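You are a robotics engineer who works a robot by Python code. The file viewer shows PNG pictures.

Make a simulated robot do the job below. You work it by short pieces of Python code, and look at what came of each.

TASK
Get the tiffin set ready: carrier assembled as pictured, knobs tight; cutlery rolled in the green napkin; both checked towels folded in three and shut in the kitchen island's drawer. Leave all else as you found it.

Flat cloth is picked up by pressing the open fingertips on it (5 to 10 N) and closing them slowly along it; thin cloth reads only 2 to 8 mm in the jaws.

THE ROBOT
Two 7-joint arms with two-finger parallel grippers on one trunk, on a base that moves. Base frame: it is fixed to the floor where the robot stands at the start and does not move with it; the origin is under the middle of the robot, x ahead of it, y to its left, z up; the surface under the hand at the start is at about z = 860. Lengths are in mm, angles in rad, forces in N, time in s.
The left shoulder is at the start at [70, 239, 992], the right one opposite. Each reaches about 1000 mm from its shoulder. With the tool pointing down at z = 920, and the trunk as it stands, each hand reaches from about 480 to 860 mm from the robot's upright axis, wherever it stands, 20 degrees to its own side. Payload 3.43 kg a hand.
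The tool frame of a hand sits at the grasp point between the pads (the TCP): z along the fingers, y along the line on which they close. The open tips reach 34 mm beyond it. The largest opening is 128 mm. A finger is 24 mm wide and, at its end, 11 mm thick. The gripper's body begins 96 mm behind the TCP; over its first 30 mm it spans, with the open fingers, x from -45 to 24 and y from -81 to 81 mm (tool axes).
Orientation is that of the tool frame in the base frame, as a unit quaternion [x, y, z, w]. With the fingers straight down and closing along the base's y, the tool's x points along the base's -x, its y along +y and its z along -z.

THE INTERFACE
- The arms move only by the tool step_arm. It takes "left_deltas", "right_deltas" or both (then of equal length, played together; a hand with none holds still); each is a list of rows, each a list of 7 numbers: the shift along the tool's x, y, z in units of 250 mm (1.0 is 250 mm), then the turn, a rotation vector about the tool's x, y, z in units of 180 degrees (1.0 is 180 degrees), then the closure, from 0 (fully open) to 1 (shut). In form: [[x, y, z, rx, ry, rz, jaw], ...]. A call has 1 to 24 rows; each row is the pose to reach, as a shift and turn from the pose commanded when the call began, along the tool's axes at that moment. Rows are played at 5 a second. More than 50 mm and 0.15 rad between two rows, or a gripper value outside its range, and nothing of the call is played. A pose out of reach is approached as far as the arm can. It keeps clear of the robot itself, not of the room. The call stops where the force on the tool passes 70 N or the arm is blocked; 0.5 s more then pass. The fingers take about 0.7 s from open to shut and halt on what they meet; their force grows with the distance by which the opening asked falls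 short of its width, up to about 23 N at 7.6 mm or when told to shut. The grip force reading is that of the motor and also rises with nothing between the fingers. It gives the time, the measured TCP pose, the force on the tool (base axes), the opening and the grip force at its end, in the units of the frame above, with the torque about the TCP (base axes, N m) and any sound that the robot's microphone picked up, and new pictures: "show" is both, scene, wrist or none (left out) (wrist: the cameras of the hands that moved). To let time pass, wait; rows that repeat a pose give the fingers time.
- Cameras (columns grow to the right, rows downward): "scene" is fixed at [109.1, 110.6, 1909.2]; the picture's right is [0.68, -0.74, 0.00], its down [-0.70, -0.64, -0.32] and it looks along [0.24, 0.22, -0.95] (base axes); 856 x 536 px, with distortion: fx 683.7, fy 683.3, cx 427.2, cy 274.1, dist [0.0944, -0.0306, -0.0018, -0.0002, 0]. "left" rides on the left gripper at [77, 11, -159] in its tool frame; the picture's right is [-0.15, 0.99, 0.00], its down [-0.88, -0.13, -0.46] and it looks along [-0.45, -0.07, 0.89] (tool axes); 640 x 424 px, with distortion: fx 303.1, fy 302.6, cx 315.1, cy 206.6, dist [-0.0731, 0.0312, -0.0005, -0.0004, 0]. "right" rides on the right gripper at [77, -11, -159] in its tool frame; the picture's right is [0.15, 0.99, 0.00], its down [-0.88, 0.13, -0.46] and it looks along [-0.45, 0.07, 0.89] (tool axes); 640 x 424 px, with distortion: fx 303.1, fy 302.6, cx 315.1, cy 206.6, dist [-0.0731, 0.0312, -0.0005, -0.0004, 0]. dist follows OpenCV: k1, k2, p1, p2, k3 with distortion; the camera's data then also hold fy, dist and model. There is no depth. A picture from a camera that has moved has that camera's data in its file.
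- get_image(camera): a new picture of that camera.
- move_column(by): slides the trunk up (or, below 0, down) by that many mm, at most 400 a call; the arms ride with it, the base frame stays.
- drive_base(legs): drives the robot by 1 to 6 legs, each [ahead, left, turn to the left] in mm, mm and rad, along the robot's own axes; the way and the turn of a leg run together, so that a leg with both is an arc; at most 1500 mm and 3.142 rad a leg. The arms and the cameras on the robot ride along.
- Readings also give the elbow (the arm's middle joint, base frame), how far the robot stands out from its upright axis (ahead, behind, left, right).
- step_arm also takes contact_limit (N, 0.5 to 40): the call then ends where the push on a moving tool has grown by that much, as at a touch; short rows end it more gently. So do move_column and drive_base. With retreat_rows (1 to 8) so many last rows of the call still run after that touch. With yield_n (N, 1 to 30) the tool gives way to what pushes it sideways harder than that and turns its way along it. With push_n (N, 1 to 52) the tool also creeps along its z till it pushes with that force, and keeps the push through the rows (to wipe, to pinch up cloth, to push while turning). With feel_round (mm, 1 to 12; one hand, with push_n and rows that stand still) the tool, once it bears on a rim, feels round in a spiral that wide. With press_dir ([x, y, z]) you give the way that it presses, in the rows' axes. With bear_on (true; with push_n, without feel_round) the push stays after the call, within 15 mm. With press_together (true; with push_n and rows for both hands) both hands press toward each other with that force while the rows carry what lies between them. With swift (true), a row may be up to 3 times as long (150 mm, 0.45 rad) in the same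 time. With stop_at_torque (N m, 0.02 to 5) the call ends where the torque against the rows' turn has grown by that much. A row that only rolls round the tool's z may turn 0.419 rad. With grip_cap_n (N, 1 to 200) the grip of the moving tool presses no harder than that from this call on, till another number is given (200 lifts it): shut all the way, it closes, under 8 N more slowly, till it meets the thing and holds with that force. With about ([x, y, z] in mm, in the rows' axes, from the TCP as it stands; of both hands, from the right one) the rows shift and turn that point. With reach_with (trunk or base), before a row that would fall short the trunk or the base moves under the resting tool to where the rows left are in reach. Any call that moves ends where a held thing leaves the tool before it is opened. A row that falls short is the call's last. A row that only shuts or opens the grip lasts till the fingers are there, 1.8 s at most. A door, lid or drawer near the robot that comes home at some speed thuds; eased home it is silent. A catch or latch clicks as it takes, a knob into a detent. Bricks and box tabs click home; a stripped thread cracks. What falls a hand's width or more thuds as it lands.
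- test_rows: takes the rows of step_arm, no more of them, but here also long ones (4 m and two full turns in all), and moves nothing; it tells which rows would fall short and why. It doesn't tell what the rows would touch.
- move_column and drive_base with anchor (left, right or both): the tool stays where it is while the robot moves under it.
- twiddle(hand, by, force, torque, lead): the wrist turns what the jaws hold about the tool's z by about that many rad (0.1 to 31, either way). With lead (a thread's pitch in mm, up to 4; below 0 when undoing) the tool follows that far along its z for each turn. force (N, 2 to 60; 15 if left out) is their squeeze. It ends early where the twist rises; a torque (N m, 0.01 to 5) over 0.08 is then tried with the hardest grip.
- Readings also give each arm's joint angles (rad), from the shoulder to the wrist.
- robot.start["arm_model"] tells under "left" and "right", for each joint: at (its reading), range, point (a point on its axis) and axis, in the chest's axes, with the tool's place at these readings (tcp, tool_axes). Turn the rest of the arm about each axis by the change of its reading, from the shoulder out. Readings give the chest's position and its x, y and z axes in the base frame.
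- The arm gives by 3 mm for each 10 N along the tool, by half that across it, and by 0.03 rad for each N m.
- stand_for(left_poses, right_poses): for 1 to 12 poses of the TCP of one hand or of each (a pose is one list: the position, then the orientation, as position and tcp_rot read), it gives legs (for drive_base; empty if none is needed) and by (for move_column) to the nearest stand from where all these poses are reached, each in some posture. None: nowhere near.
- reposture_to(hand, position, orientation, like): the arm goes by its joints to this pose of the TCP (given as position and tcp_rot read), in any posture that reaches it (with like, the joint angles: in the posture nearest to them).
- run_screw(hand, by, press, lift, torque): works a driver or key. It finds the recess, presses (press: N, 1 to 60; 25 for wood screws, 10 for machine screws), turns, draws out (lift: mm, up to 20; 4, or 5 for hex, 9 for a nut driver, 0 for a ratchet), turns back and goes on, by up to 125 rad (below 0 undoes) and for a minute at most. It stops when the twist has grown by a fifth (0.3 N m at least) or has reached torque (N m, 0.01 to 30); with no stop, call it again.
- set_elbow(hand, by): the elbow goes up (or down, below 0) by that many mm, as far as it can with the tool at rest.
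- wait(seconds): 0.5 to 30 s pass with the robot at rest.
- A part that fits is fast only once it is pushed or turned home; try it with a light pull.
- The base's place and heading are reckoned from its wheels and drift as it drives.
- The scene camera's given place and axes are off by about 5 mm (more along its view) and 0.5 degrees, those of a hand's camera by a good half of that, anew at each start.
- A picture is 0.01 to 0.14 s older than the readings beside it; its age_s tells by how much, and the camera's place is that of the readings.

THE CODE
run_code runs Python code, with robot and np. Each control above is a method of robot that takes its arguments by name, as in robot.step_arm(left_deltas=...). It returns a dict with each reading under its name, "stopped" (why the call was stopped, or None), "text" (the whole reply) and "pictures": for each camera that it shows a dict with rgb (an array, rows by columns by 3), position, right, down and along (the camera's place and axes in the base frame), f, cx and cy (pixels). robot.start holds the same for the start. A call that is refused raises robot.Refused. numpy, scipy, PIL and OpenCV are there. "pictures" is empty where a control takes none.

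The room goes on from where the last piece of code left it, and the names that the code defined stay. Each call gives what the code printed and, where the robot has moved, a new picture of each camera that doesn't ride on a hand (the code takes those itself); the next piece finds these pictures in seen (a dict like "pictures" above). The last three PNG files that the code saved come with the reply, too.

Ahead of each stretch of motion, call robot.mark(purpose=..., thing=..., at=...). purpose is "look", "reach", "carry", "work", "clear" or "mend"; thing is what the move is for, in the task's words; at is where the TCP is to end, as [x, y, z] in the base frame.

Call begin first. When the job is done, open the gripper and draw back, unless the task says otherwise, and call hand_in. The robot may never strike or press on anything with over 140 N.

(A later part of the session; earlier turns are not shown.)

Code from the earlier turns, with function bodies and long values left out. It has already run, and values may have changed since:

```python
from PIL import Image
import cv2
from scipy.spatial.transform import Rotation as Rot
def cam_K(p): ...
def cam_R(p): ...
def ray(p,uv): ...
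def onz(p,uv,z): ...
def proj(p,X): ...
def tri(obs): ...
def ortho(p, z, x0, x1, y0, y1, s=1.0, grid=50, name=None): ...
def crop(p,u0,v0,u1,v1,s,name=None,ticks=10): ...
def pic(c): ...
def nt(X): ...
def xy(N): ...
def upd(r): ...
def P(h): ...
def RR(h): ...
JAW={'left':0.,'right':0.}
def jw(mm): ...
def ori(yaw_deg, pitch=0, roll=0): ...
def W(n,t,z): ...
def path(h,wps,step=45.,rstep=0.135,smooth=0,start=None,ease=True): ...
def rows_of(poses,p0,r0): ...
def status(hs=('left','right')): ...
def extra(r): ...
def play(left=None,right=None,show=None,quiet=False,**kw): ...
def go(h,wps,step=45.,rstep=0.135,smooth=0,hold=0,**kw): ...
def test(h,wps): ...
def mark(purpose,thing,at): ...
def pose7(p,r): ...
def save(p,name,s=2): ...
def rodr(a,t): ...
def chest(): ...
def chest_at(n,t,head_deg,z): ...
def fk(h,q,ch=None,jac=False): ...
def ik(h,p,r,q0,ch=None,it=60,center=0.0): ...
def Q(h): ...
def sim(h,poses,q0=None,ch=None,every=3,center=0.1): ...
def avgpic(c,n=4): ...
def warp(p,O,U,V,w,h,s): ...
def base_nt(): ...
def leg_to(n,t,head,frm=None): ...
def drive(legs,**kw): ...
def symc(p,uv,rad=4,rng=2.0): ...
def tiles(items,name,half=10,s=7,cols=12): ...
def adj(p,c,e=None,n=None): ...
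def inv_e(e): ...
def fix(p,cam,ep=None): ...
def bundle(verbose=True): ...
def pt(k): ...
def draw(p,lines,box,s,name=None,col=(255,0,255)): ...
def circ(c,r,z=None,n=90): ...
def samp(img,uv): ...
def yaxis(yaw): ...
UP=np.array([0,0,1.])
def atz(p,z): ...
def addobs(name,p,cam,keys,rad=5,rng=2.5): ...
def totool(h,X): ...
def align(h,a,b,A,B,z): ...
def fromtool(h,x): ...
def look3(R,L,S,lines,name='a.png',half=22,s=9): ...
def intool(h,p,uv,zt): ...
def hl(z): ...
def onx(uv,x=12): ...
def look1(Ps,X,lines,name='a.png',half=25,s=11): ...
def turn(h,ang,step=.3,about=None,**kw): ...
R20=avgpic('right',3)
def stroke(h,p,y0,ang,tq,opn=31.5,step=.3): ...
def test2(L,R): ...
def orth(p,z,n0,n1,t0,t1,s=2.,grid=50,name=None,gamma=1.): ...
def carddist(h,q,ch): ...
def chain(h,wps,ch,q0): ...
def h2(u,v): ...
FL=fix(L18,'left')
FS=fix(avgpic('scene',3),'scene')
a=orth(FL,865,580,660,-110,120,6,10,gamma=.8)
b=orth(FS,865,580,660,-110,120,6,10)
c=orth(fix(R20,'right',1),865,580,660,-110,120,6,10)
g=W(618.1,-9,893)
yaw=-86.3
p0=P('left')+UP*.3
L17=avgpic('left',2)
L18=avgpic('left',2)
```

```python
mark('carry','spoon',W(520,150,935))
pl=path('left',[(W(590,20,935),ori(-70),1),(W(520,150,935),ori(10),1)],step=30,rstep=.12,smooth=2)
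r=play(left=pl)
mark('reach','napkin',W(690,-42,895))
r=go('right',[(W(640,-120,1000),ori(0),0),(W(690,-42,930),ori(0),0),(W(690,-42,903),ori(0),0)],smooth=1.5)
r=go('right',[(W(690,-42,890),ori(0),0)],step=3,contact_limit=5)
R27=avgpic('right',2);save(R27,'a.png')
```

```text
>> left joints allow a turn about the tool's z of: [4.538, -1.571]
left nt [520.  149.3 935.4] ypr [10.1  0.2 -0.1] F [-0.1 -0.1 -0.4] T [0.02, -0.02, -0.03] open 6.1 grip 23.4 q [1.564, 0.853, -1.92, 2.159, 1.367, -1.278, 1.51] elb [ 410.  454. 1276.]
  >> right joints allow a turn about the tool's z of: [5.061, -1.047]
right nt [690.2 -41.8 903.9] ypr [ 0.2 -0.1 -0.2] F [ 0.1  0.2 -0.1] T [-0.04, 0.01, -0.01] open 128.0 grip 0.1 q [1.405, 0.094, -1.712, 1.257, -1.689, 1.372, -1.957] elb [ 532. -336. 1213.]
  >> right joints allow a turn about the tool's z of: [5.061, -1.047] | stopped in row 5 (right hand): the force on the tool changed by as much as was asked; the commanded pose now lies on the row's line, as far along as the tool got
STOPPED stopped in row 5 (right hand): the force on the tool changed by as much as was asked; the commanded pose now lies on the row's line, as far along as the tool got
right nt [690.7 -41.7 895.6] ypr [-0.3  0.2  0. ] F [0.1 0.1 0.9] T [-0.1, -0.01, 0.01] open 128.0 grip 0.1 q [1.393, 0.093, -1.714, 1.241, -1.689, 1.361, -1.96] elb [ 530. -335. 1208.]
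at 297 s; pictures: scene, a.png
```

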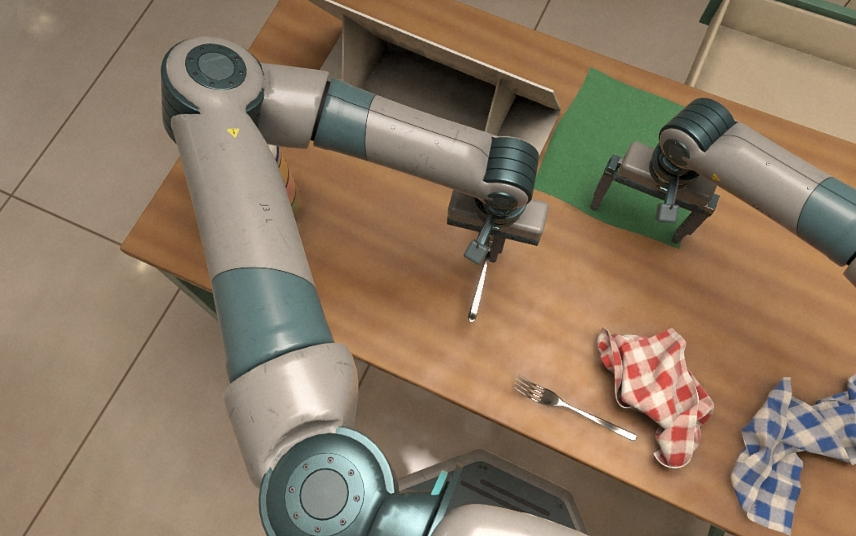

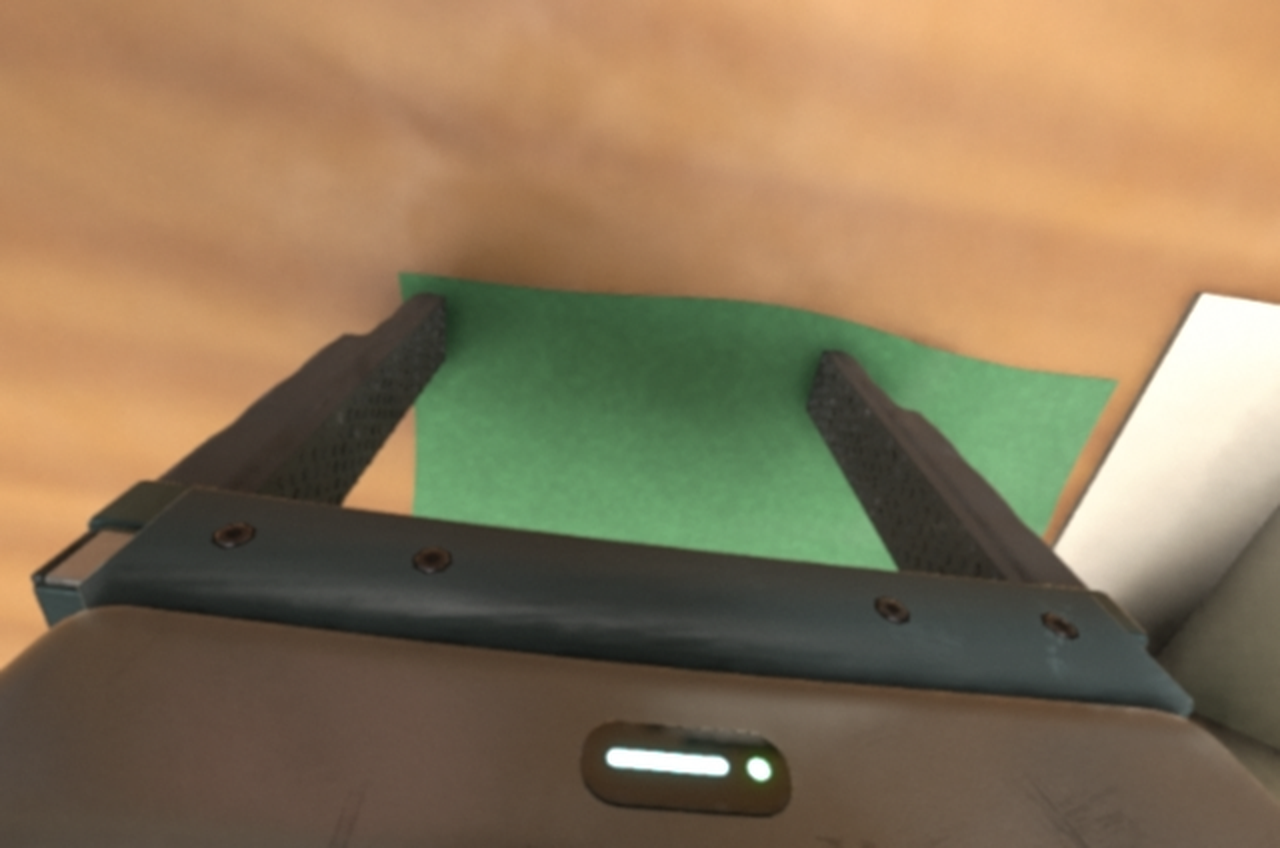

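```python
mark('work','napkin',W(587,-150,895))
z=P('right')[2];r0=RR('right')
ps=[(P('right'),r0,0.)]*3+path('right',[(W(655,-125,z),r0,0),(W(587,-150,z),r0,0)],step=11,smooth=3)
print(len(ps))
r=play(right=ps,push_n=6)
R27=avgpic('right',2);save(R27,'a.png')
```

```text
21
  >> right joints allow a turn about the tool's z of: [5.061, -1.222]
right nt [ 588.  -149.9  895.4] ypr [-0.2 -0.1 -0. ] F [1.9 0.6 5.7] T [-0.17, -0.02, 0.01] open 128.0 grip 0.0 q [1.395, 0.415, -1.759, 1.806, -1.798, 1.356, -1.703] elb [ 506. -471. 1212.]
at 301 s; pictures: scene, a.png
```

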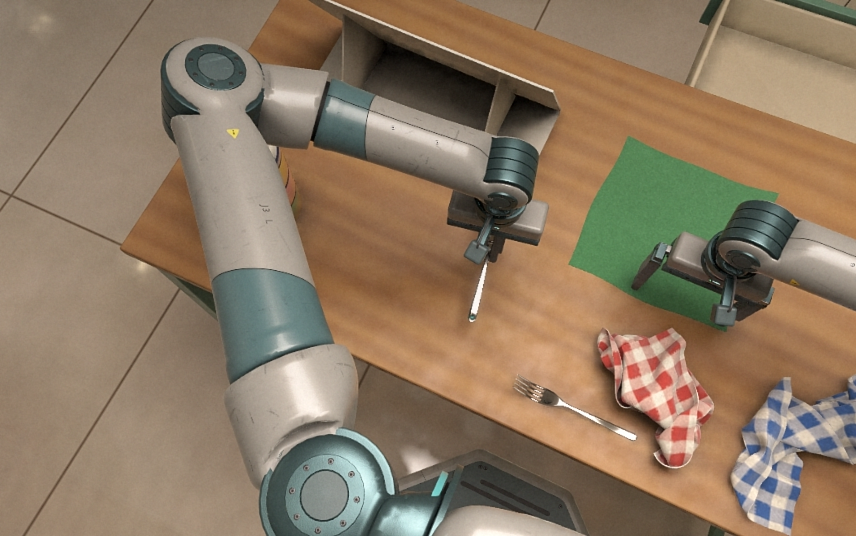

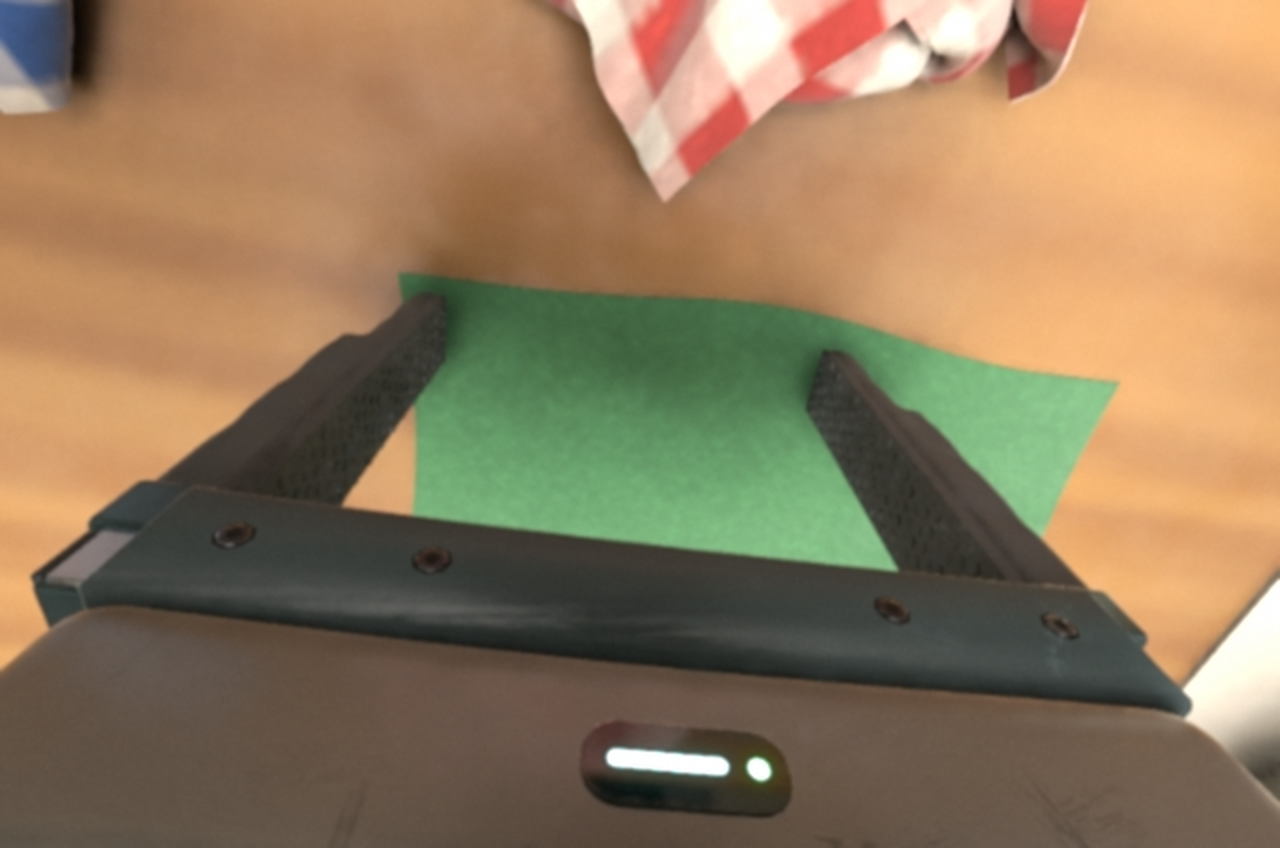

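```python
gF=W(358,-57,894.3);p0=P('right')
wp=[(atz(p0,985),RR('right'),jw(80)),(W(430,-90,990),ori(-60),jw(30)),(atz(gF,935),ori(-90.4),jw(28))]
test('right',wp+[(gF,ori(-90.4))])
mark('reach','fork',gF)
r=go('right',wp,smooth=1.5,hold=1)
R28=avgpic('right',3);S14=avgpic('scene',2)
a=orth(fix(R28,'right'),865,330,390,-170,50,6,10);Image.fromarray(a).save('a.png')
orth(fix(S14,'scene'),861,520,860,-280,80,3,50,'b.png')
```

```text
every row is in reach
  >> right joints allow a turn about the tool's z of: [2.443, -3.84]
right nt [356.3 -58.2 932.6] ypr [-90.3   0.1   0.1] F [ 0.2 -0.2 -0.1] T [0.01, 0.05, 0.0] open 27.8 grip 0.2 q [1.286, 0.136, -1.723, 2.299, -1.911, 1.62, 0.614] elb [ 519. -353. 1165.]
at 305 s; pictures: scene, a.png, b.png
```

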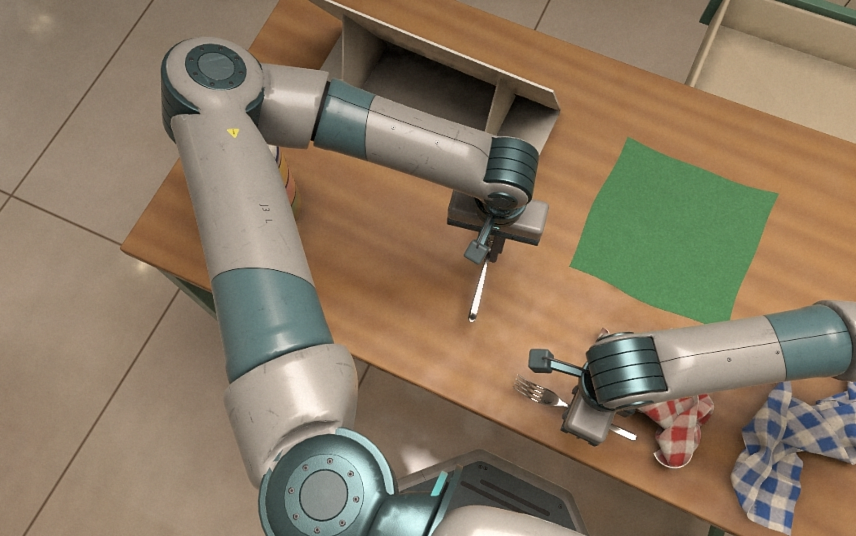

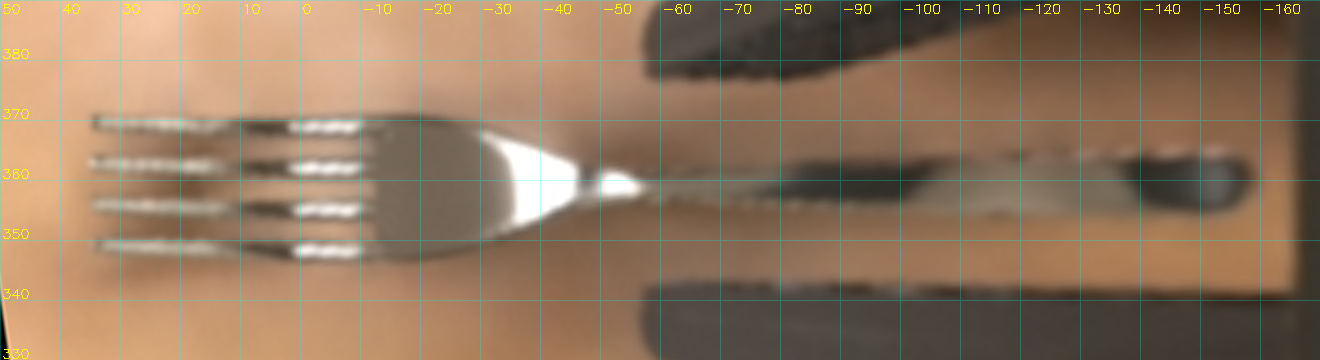

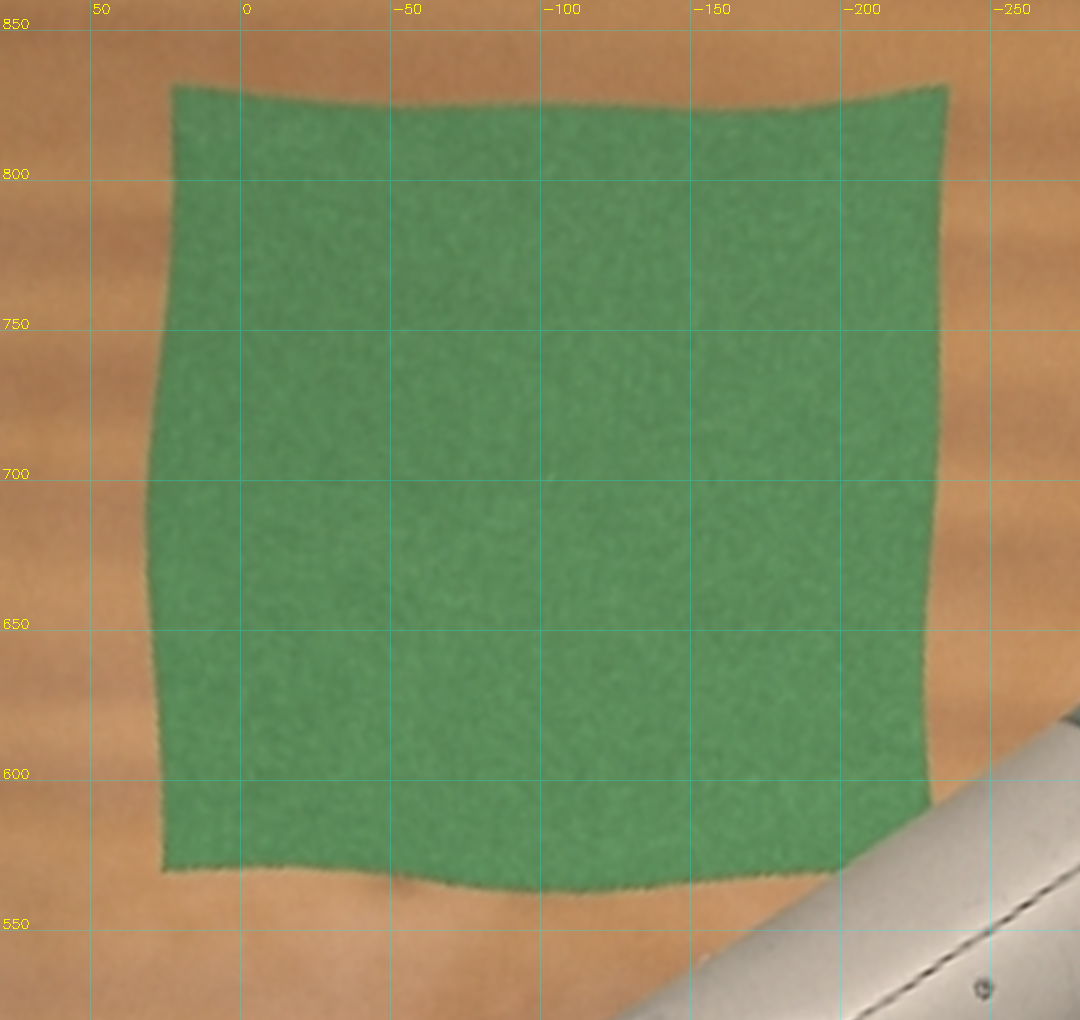

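```python
pS=W(646,-84,897.5)
mark('carry','spoon',pS)
r=go('left',[(W(590,20,940),ori(55),1),(atz(pS,930),ori(90),1),(pS,ori(90),1)],step=30,rstep=.12,smooth=1.5)
r=go('left',[(pS,ori(90),jw(22))],quiet=True)
mark('clear','spoon',W(560,120,1010))
r=go('left',[(atz(pS,960),None,jw(22)),(W(560,110,1010),ori(10),jw(34))],smooth=1.5)
gF=W(359,-57,890)
mark('reach','fork',gF)
r=go('right',[(atz(gF,901),ori(-90.4),jw(24))],step=18,quiet=True)
r=go('right',[(gF,ori(-90.4),jw(24))],step=3,contact_limit=4)
p0=P('right')+UP*.3
r=go('right',[(p0,ori(-90.4),1)],hold=1)
R29=avgpic('right',2)
mark('carry','fork',W(646,-97,907))
r=go('right',[(p0+UP*16,None,1)],step=6,hold=1)
R30=avgpic('right',2)
Image.fromarray(np.hstack([crop(R29,220,0,420,290,3.5),crop(R30,220,0,420,290,3.5)])).save('a.png')
S14=avgpic('scene',3);orth(fix(S14,'scene'),864,520,860,-280,80,3,50,'b.png')
```

```text
>> left joints allow a turn about the tool's z of: [5.76, -0.175]
left nt [646.3 -84.9 898.4] ypr [89.7  0.  -0.3] F [-0.5  0.5  0. ] T [-0.07, -0.11, 0.0] open 6.1 grip 23.1 q [1.417, 0.239, -1.765, 1.52, 1.421, -1.332, 2.876] elb [ 525.  222. 1220.]
  >> left joints allow a turn about the tool's z of: [5.76, -0.175]
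  >> left joints allow a turn about the tool's z of: [4.363, -1.396]
left nt [ 559.7  110.  1011.2] ypr [10.1 -0.1  0.4] F [-0.1 -0.4  0.1] T [0.07, -0.01, -0.02] open 32.0 grip 0.0 q [1.632, 0.754, -1.758, 2.077, 1.532, -1.428, 1.496] elb [ 439.  421. 1301.]
  >> right joints allow a turn about the tool's z of: [2.618, -4.014]
  >> right joints allow a turn about the tool's z of: [2.618, -4.014] | stopped in row 4 (right hand): the force on the tool changed by as much as was asked; the commanded pose now lies on the row's line, as far along as the tool got
STOPPED stopped in row 4 (right hand): the force on the tool changed by as much as was asked; the commanded pose now lies on the row's line, as far along as the tool got
right nt [359.3 -56.7 894.3] ypr [-90.3  -0.1  -0.1] F [-0.1 -0.4  0.3] T [0.07, 0.01, 0.01] open 23.8 grip 0.2 q [1.234, 0.145, -1.777, 2.248, -1.99, 1.59, 0.572] elb [ 511. -357. 1139.]
  >> right joints allow a turn about the tool's z of: [2.618, -4.014]
right nt [358.9 -57.3 894.5] ypr [-90.7  -0.1  -0.1] F [0.3 0.1 0.3] T [-0.05, 0.06, 0.02] open 7.5 grip 22.7 q [1.234, 0.147, -1.775, 2.25, -1.99, 1.592, 0.579] elb [ 511. -358. 1139.]
  >> right joints allow a turn about the tool's z of: [2.618, -3.84]
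right nt [359.4 -56.5 910.5] ypr [-90.8  -0.1  -0.1] F [ 0.1  0.1 -0.7] T [-0.01, 0.03, -0.02] open 7.4 grip 23.0 q [1.255, 0.14, -1.747, 2.267, -1.951, 1.609, 0.593] elb [ 515. -356. 1148.]
at 317 s; pictures: scene, a.png, b.png
```

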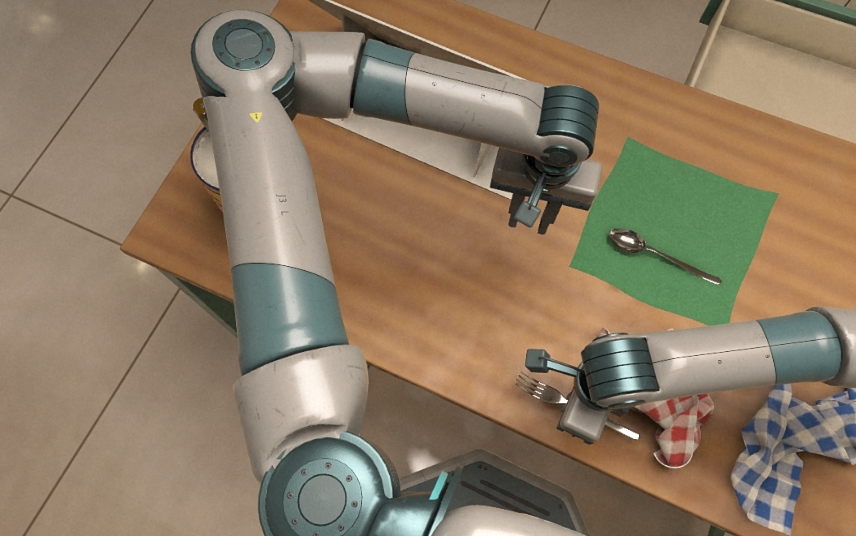

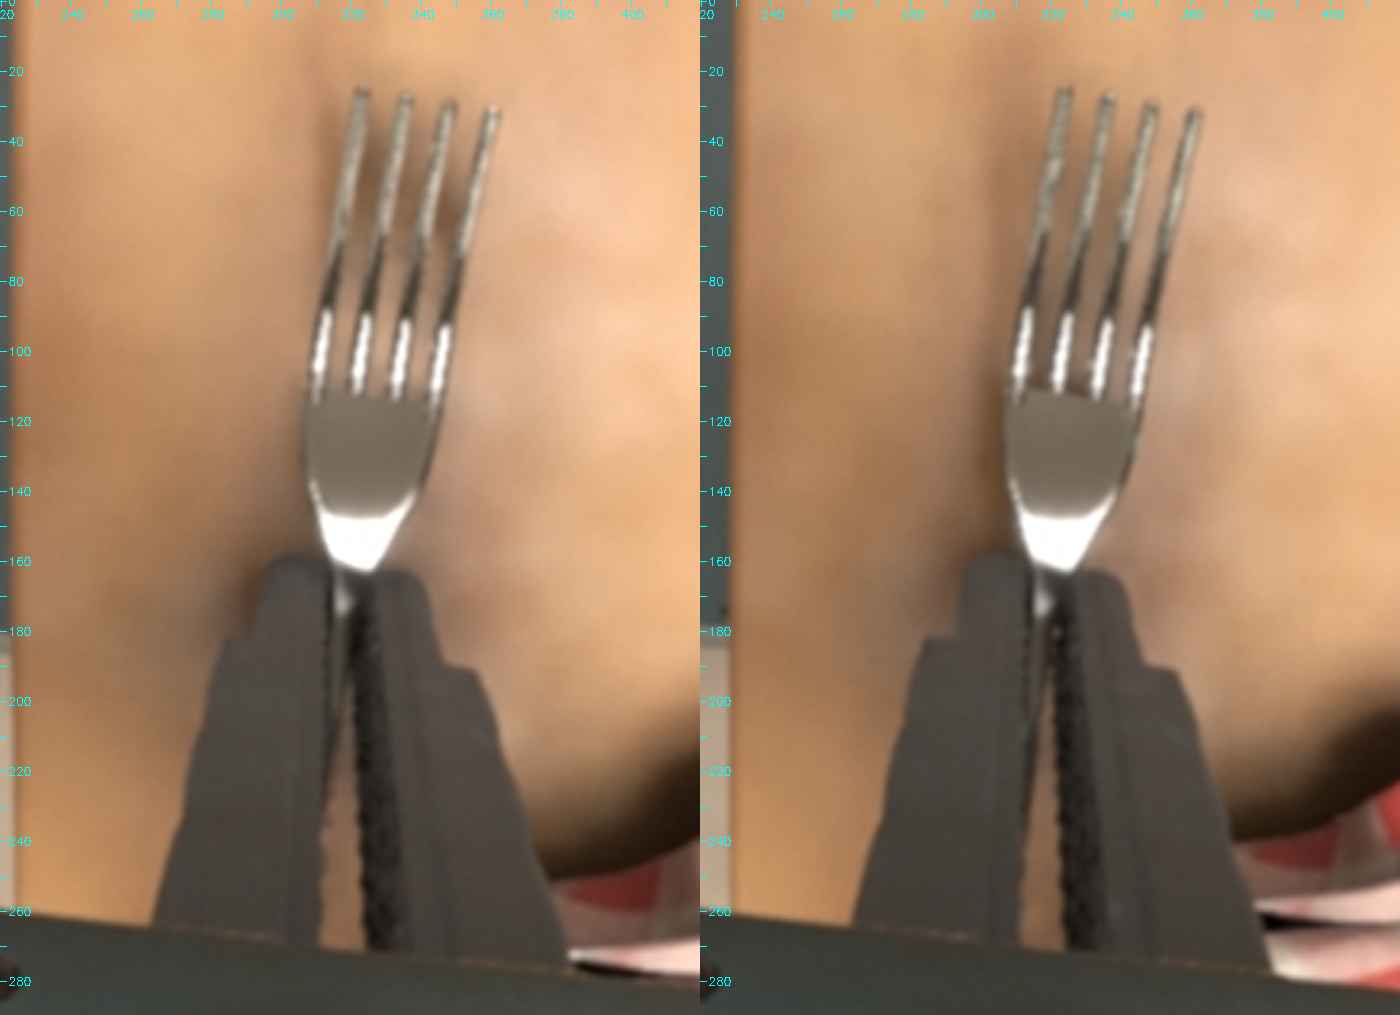

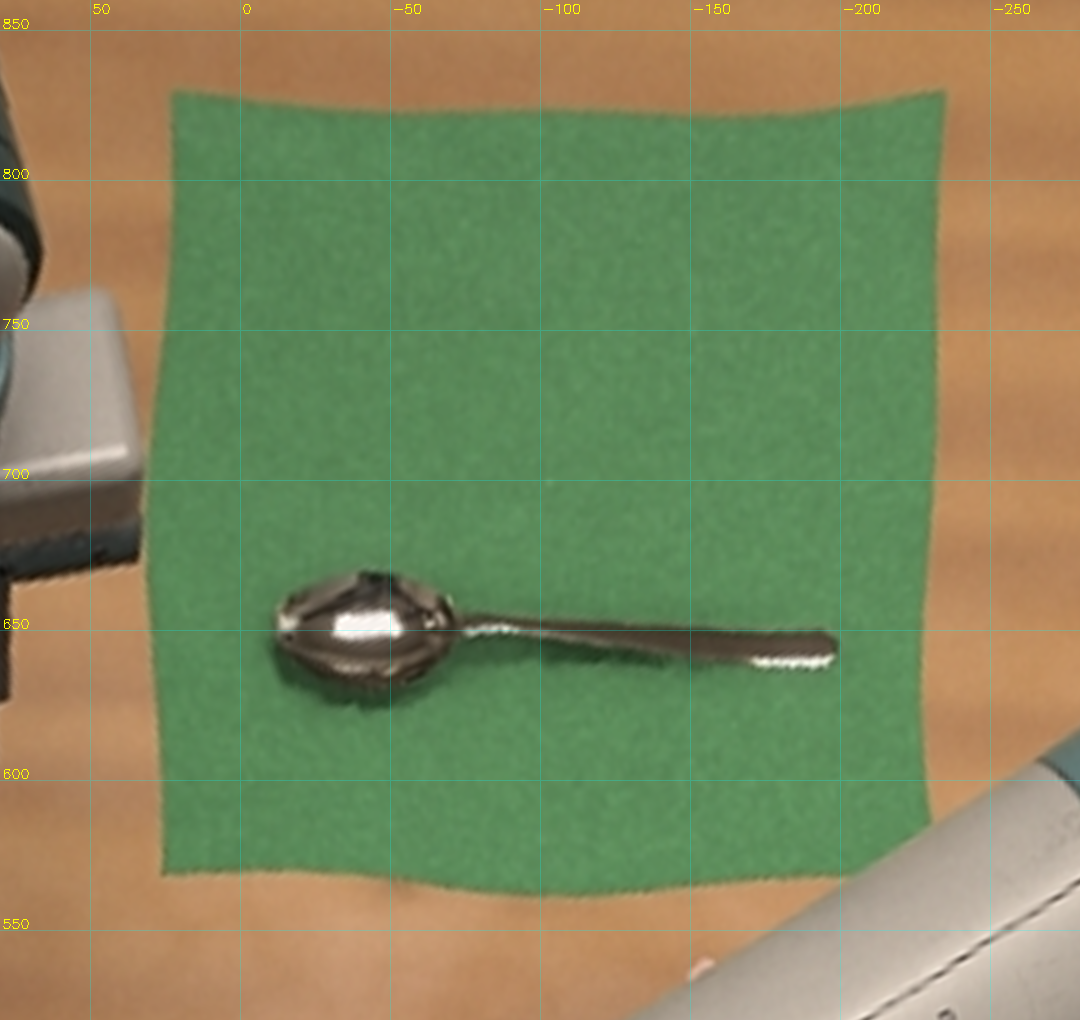

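```python
pF=W(646,-93,930);p0=P('right')
wp=[(atz(p0,975),RR('right'),1),(W(600,-93,975),ori(-90.5),1),(pF,ori(-90.5),1)]
test('right',wp)
r=go('right',wp,step=32,smooth=2,hold=1)
R31=avgpic('right',2);a=orth(fix(R31,'right'),872,600,690,-210,30,5,10,'a.png')
```

```text
every row is in reach
  >> right joints allow a turn about the tool's z of: [3.316, -2.618]
right nt [645.9 -92.8 929.6] ypr [-90.2   0.2   0. ] F [ 0.1 -0.1 -0.3] T [0.0, 0.03, -0.01] open 7.4 grip 23.0 q [1.374, 0.267, -1.602, 1.56, -1.765, 1.484, -0.26] elb [ 522. -409. 1203.]
at 320 s; pictures: scene, a.png
```

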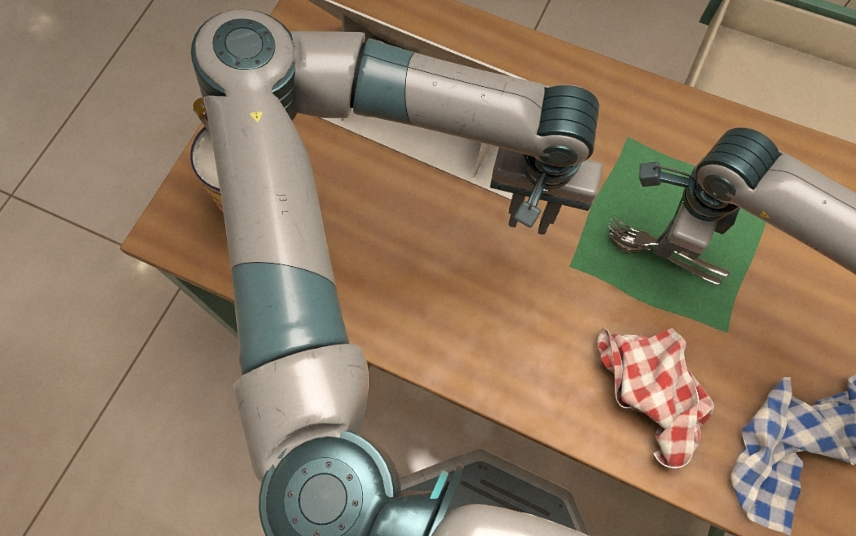

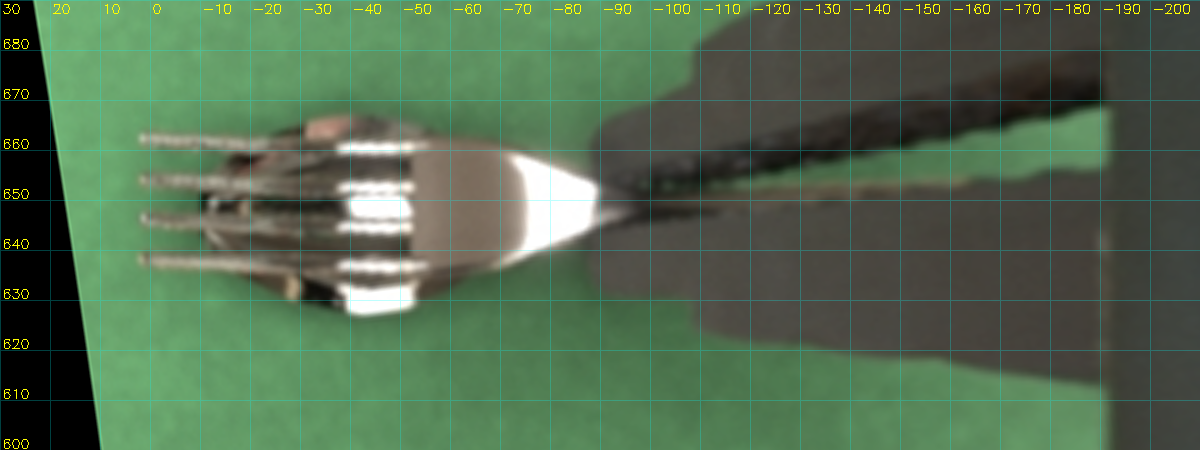

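```python
r=go('right',[(W(646.8,-93,914),ori(-90.8),1),(W(646.8,-93,901),ori(-90.8),1)],step=4,contact_limit=3)
p0=P('right')
r=go('right',[(p0,None,jw(24))],quiet=True)
nE=569.5
gR=W(nE+2,-207,895);gL=W(nE+2,2,895)
mark('reach','napkin',gR)
pr=path('right',[(atz(p0,960),None,jw(24)),(W(600,-200,965),ori(-25),jw(28)),(atz(gR,925),ori(0),jw(28))],smooth=1.5)
pl=[(P('left'),RR('left'),JAW['left'])]*5+path('left',[(atz(gL,925),ori(0),jw(28))],step=22,smooth=1.5)
r=play(left=pl+[pl[-1]],right=pr+[pr[-1]])
R32=avgpic('right',2);L19=avgpic('left',2);S15=avgpic('scene',2)
a=orth(fix(L19,'left'),862,520,720,-280,80,3,20,gamma=.8);b=orth(fix(R32,'right'),862,520,720,-280,80,3,20);Image.fromarray(np.vstack([a,b])).save('a.png')
```

```text
>> right joints allow a turn about the tool's z of: [3.491, -2.618] | stopped in row 8 (right hand): the force on the tool changed by as much as was asked; the commanded pose now lies on the row's line, as far along as the tool got
STOPPED stopped in row 8 (right hand): the force on the tool changed by as much as was asked; the commanded pose now lies on the row's line, as far along as the tool got
right nt [647.3 -92.9 911. ] ypr [-90.7   0.    0. ] F [-0.2 -0.4 -0.1] T [0.07, -0.02, 0.0] open 7.4 grip 22.6 q [1.349, 0.262, -1.614, 1.538, -1.787, 1.463, -0.262] elb [ 521. -407. 1193.]
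  >> right joints allow a turn about the tool's z of: [3.491, -2.618]
  >> left joints allow a turn about the tool's z of: [4.363, -1.571] | right joints allow a turn about the tool's z of: [4.887, -1.222]
left nt [571.2   1.2 925. ] ypr [ 0.1 -0.1 -0.1] F [-0.4  0.3  0.5] T [-0.05, -0.09, -0.02] open 29.0 grip 0.1 q [1.491, 0.483, -1.812, 1.922, 1.398, -1.332, 1.466] elb [ 498.  322. 1248.]
right nt [ 571.7 -207.1  924.8] ypr [-0.   0.1  0.2] F [ 0.1 -0.1  0.2] T [0.03, 0.04, -0.01] open 27.4 grip 0.1 q [1.414, 0.567, -1.71, 1.948, -1.78, 1.408, -1.73] elb [ 483. -531. 1223.]
at 327 s; pictures: scene, a.png
```

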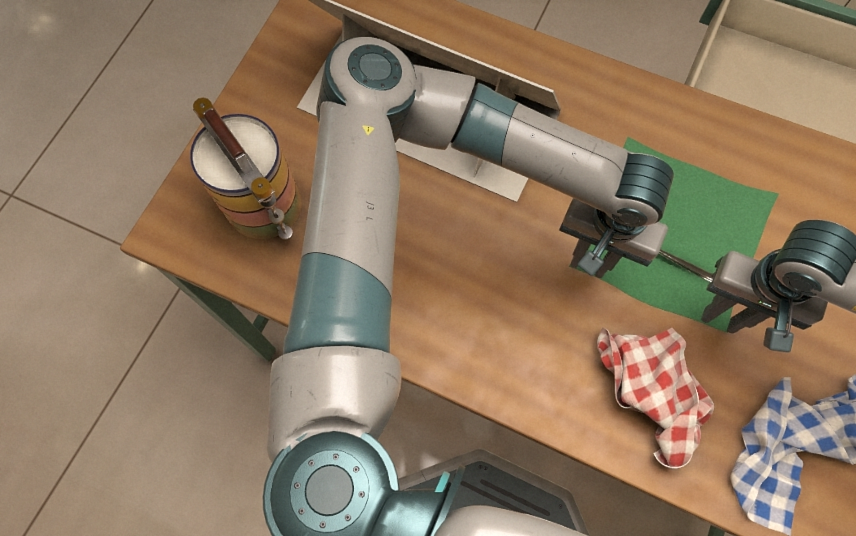

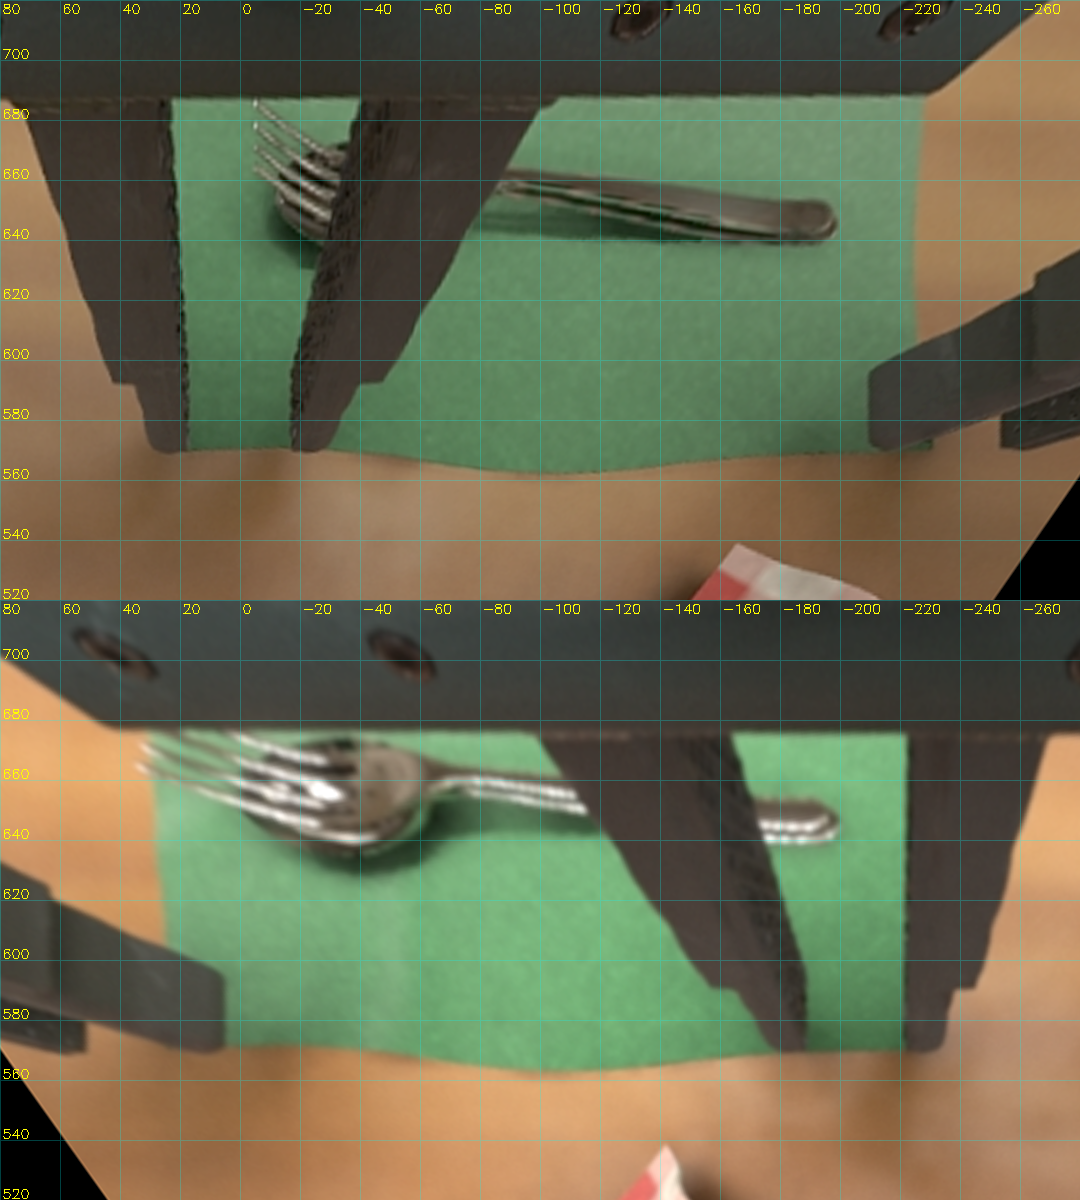

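```python
def pinch(hs,shift=None,push=7,o0=None,wait=3,**kw):
    """hands stand just over the cloth; shift: dict of world shifts made while closing"""
    out={}
    for h in hs:
        p,r0=P(h),RR(h);o=128*(1-JAW[h]) if o0 is None else o0;s=np.zeros(3) if not shift or h not in shift else np.array(shift[h])
        n=int(np.floor((o-12)/4+1e-6))
        ps=[(p,r0,jw(o))]*wait+[(p+s*(o-x)/o,r0,jw(x)) for x in np.linspace(o,12,n+1)[1:]]+[(p+s*(o-5)/o,r0,1.),(p+s,r0,1.),(p+s,r0,1.)]
        out[h]=ps
    return play(**out,push_n=push,**kw)
gR=W(574,-207,896.5);gL=W(574,2,896.5)
r=play(left=path('left',[(gL,ori(0),None)],step=12,smooth=1),right=path('right',[(gR,ori(0),None)],step=12,smooth=1))
mark('work','napkin',W(672,-197,915))
r=pinch(('left','right'),{'left':W(0,-10,0),'right':W(0,10,0)})
R32=avgpic('right',2);L19=avgpic('left',2)
Image.fromarray(np.hstack([crop(L19,160,100,480,290,2.8),crop(R32,160,100,480,290,2.8)])).save('a.png')
```

```text
>> left joints allow a turn about the tool's z of: [4.363, -1.571] | right joints allow a turn about the tool's z of: [5.061, -1.222]
left nt [573.9   2.  896.9] ypr [0.1 0.1 0.2] F [-0.4  0.2  0.3] T [-0.02, -0.09, -0.01] open 29.0 grip 0.0 q [1.447, 0.471, -1.829, 1.881, 1.361, -1.312, 1.45] elb [ 498.  318. 1230.]
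right nt [ 573.7 -206.8  895.9] ypr [ 0.1  0.  -0.2] F [-0.2 -0.2  0.2] T [0.03, -0.01, 0.01] open 27.4 grip 0.0 q [1.372, 0.553, -1.733, 1.915, -1.829, 1.382, -1.738] elb [ 483. -525. 1206.]
  >> left joints allow a turn about the tool's z of: [4.363, -1.571] | right joints allow a turn about the tool's z of: [5.061, -1.222]
left nt [574.6  -8.3 895.4] ypr [-0.  -0.2  0.1] F [-0.8  0.5  7.6] T [-0.14, -0.1, -0.02] open 2.2 grip 5.2 q [1.44, 0.45, -1.824, 1.868, 1.353, -1.312, 1.457] elb [ 501.  309. 1226.]
right nt [ 573.5 -197.   895.4] ypr [ 0.1 -0.3 -0.1] F [ 0.2 -0.5  7.3] T [0.2, 0.0, -0.02] open 3.2 grip 3.6 q [1.368, 0.532, -1.731, 1.904, -1.834, 1.382, -1.726] elb [ 486. -517. 1204.]
at 331 s; pictures: scene, a.png
```

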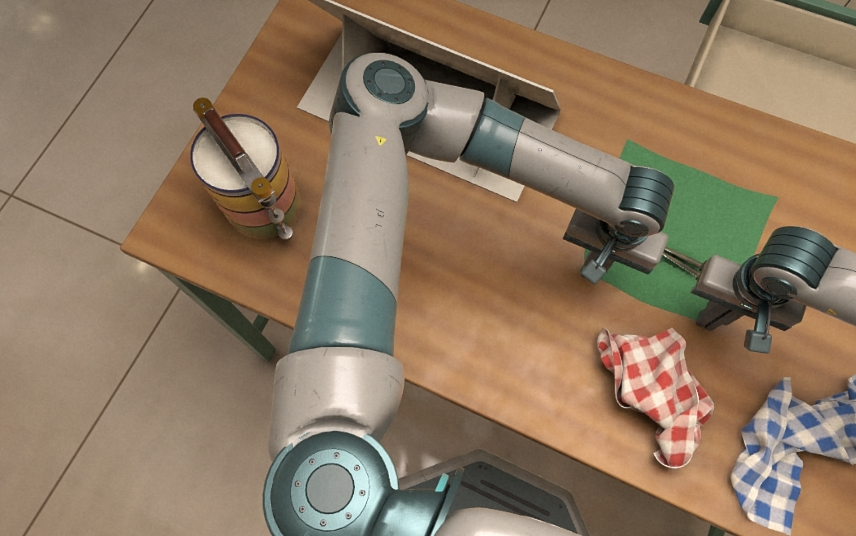

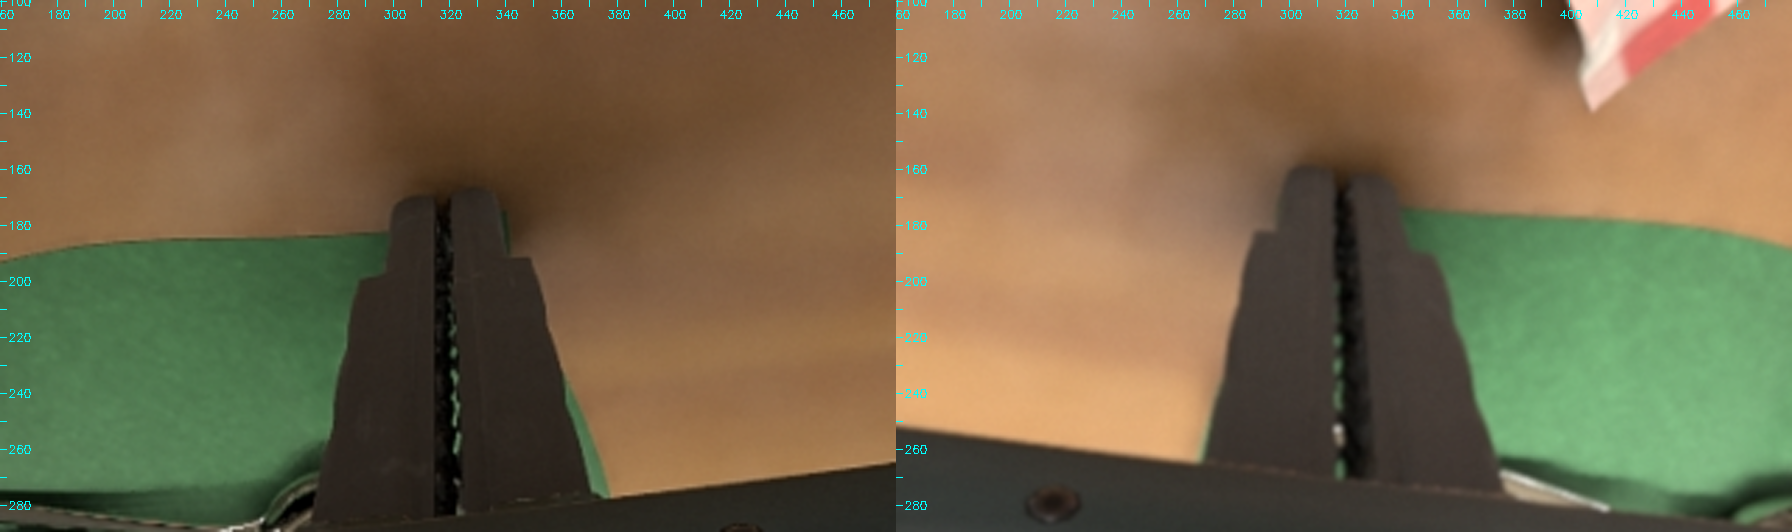

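```python
def both(L,R,step=12,rstep=.1,smooth=1,hold=0,**kw):
    a=path('left',L,step,rstep,smooth);b=path('right',R,step,rstep,smooth);n=max(len(a),len(b))
    def rs(h,ps):
        if len(ps)==n:return ps
        ps=[(P(h),RR(h),JAW[h])]+ps;s=np.arange(1,n+1)*(len(ps)-1)/n;o=[]
        for x in s:
            i=min(int(x),len(ps)-2);f=x-i;A,B=ps[i],ps[i+1]
            o.append((A[0]+f*(B[0]-A[0]),A[1]*Rot.from_rotvec(f*(A[1].inv()*B[1]).as_rotvec()),A[2]+f*(B[2]-A[2])))
        return o
    a=rs('left',a);b=rs('right',b)
    return play(left=a+[a[-1]]*hold,right=b+[b[-1]]*hold,**kw)
def views(name='a.png',s=1.4,n=2):
    global LL,RRp,SS
    LL=avgpic('left',n);RRp=avgpic('right',n);SS=avgpic('scene',n)
    g=lambda im,k:(255*(im/255.)**k).astype(np.uint8)
    Image.fromarray(np.hstack([cv2.resize(g(LL['rgb'][:310],.8),None,fx=s,fy=s,interpolation=cv2.INTER_CUBIC),cv2.resize(RRp['rgb'][:310],None,fx=s,fy=s,interpolation=cv2.INTER_CUBIC)])).save(name)
r=both([(W(582,-8.5,925),ori(0),1)],[(W(582,-197,925),ori(0),1)],step=10,hold=1)
views();crop(SS,540,120,856,380,4,'b.png')
```

```text
>> left joints allow a turn about the tool's z of: [4.363, -1.571] | right joints allow a turn about the tool's z of: [4.887, -1.222]
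left nt [582.2  -8.7 921.8] ypr [-0.   0.4 -0.3] F [-0.  -2.4 -0.2] T [-0.03, -0.01, -0.04] open 2.2 grip 4.4 q [1.473, 0.457, -1.791, 1.868, 1.41, -1.342, 1.431] elb [ 502.  312. 1241.]
right nt [ 582.6 -196.8  921.4] ypr [ 0.2  0.4 -0.1] F [-0.2  2.  -0.5] T [0.11, 0.02, -0.01] open 1.8 grip 22.9 q [1.407, 0.532, -1.703, 1.897, -1.773, 1.414, -1.751] elb [ 489. -518. 1219.]
at 332 s; pictures: scene, a.png, b.png
```

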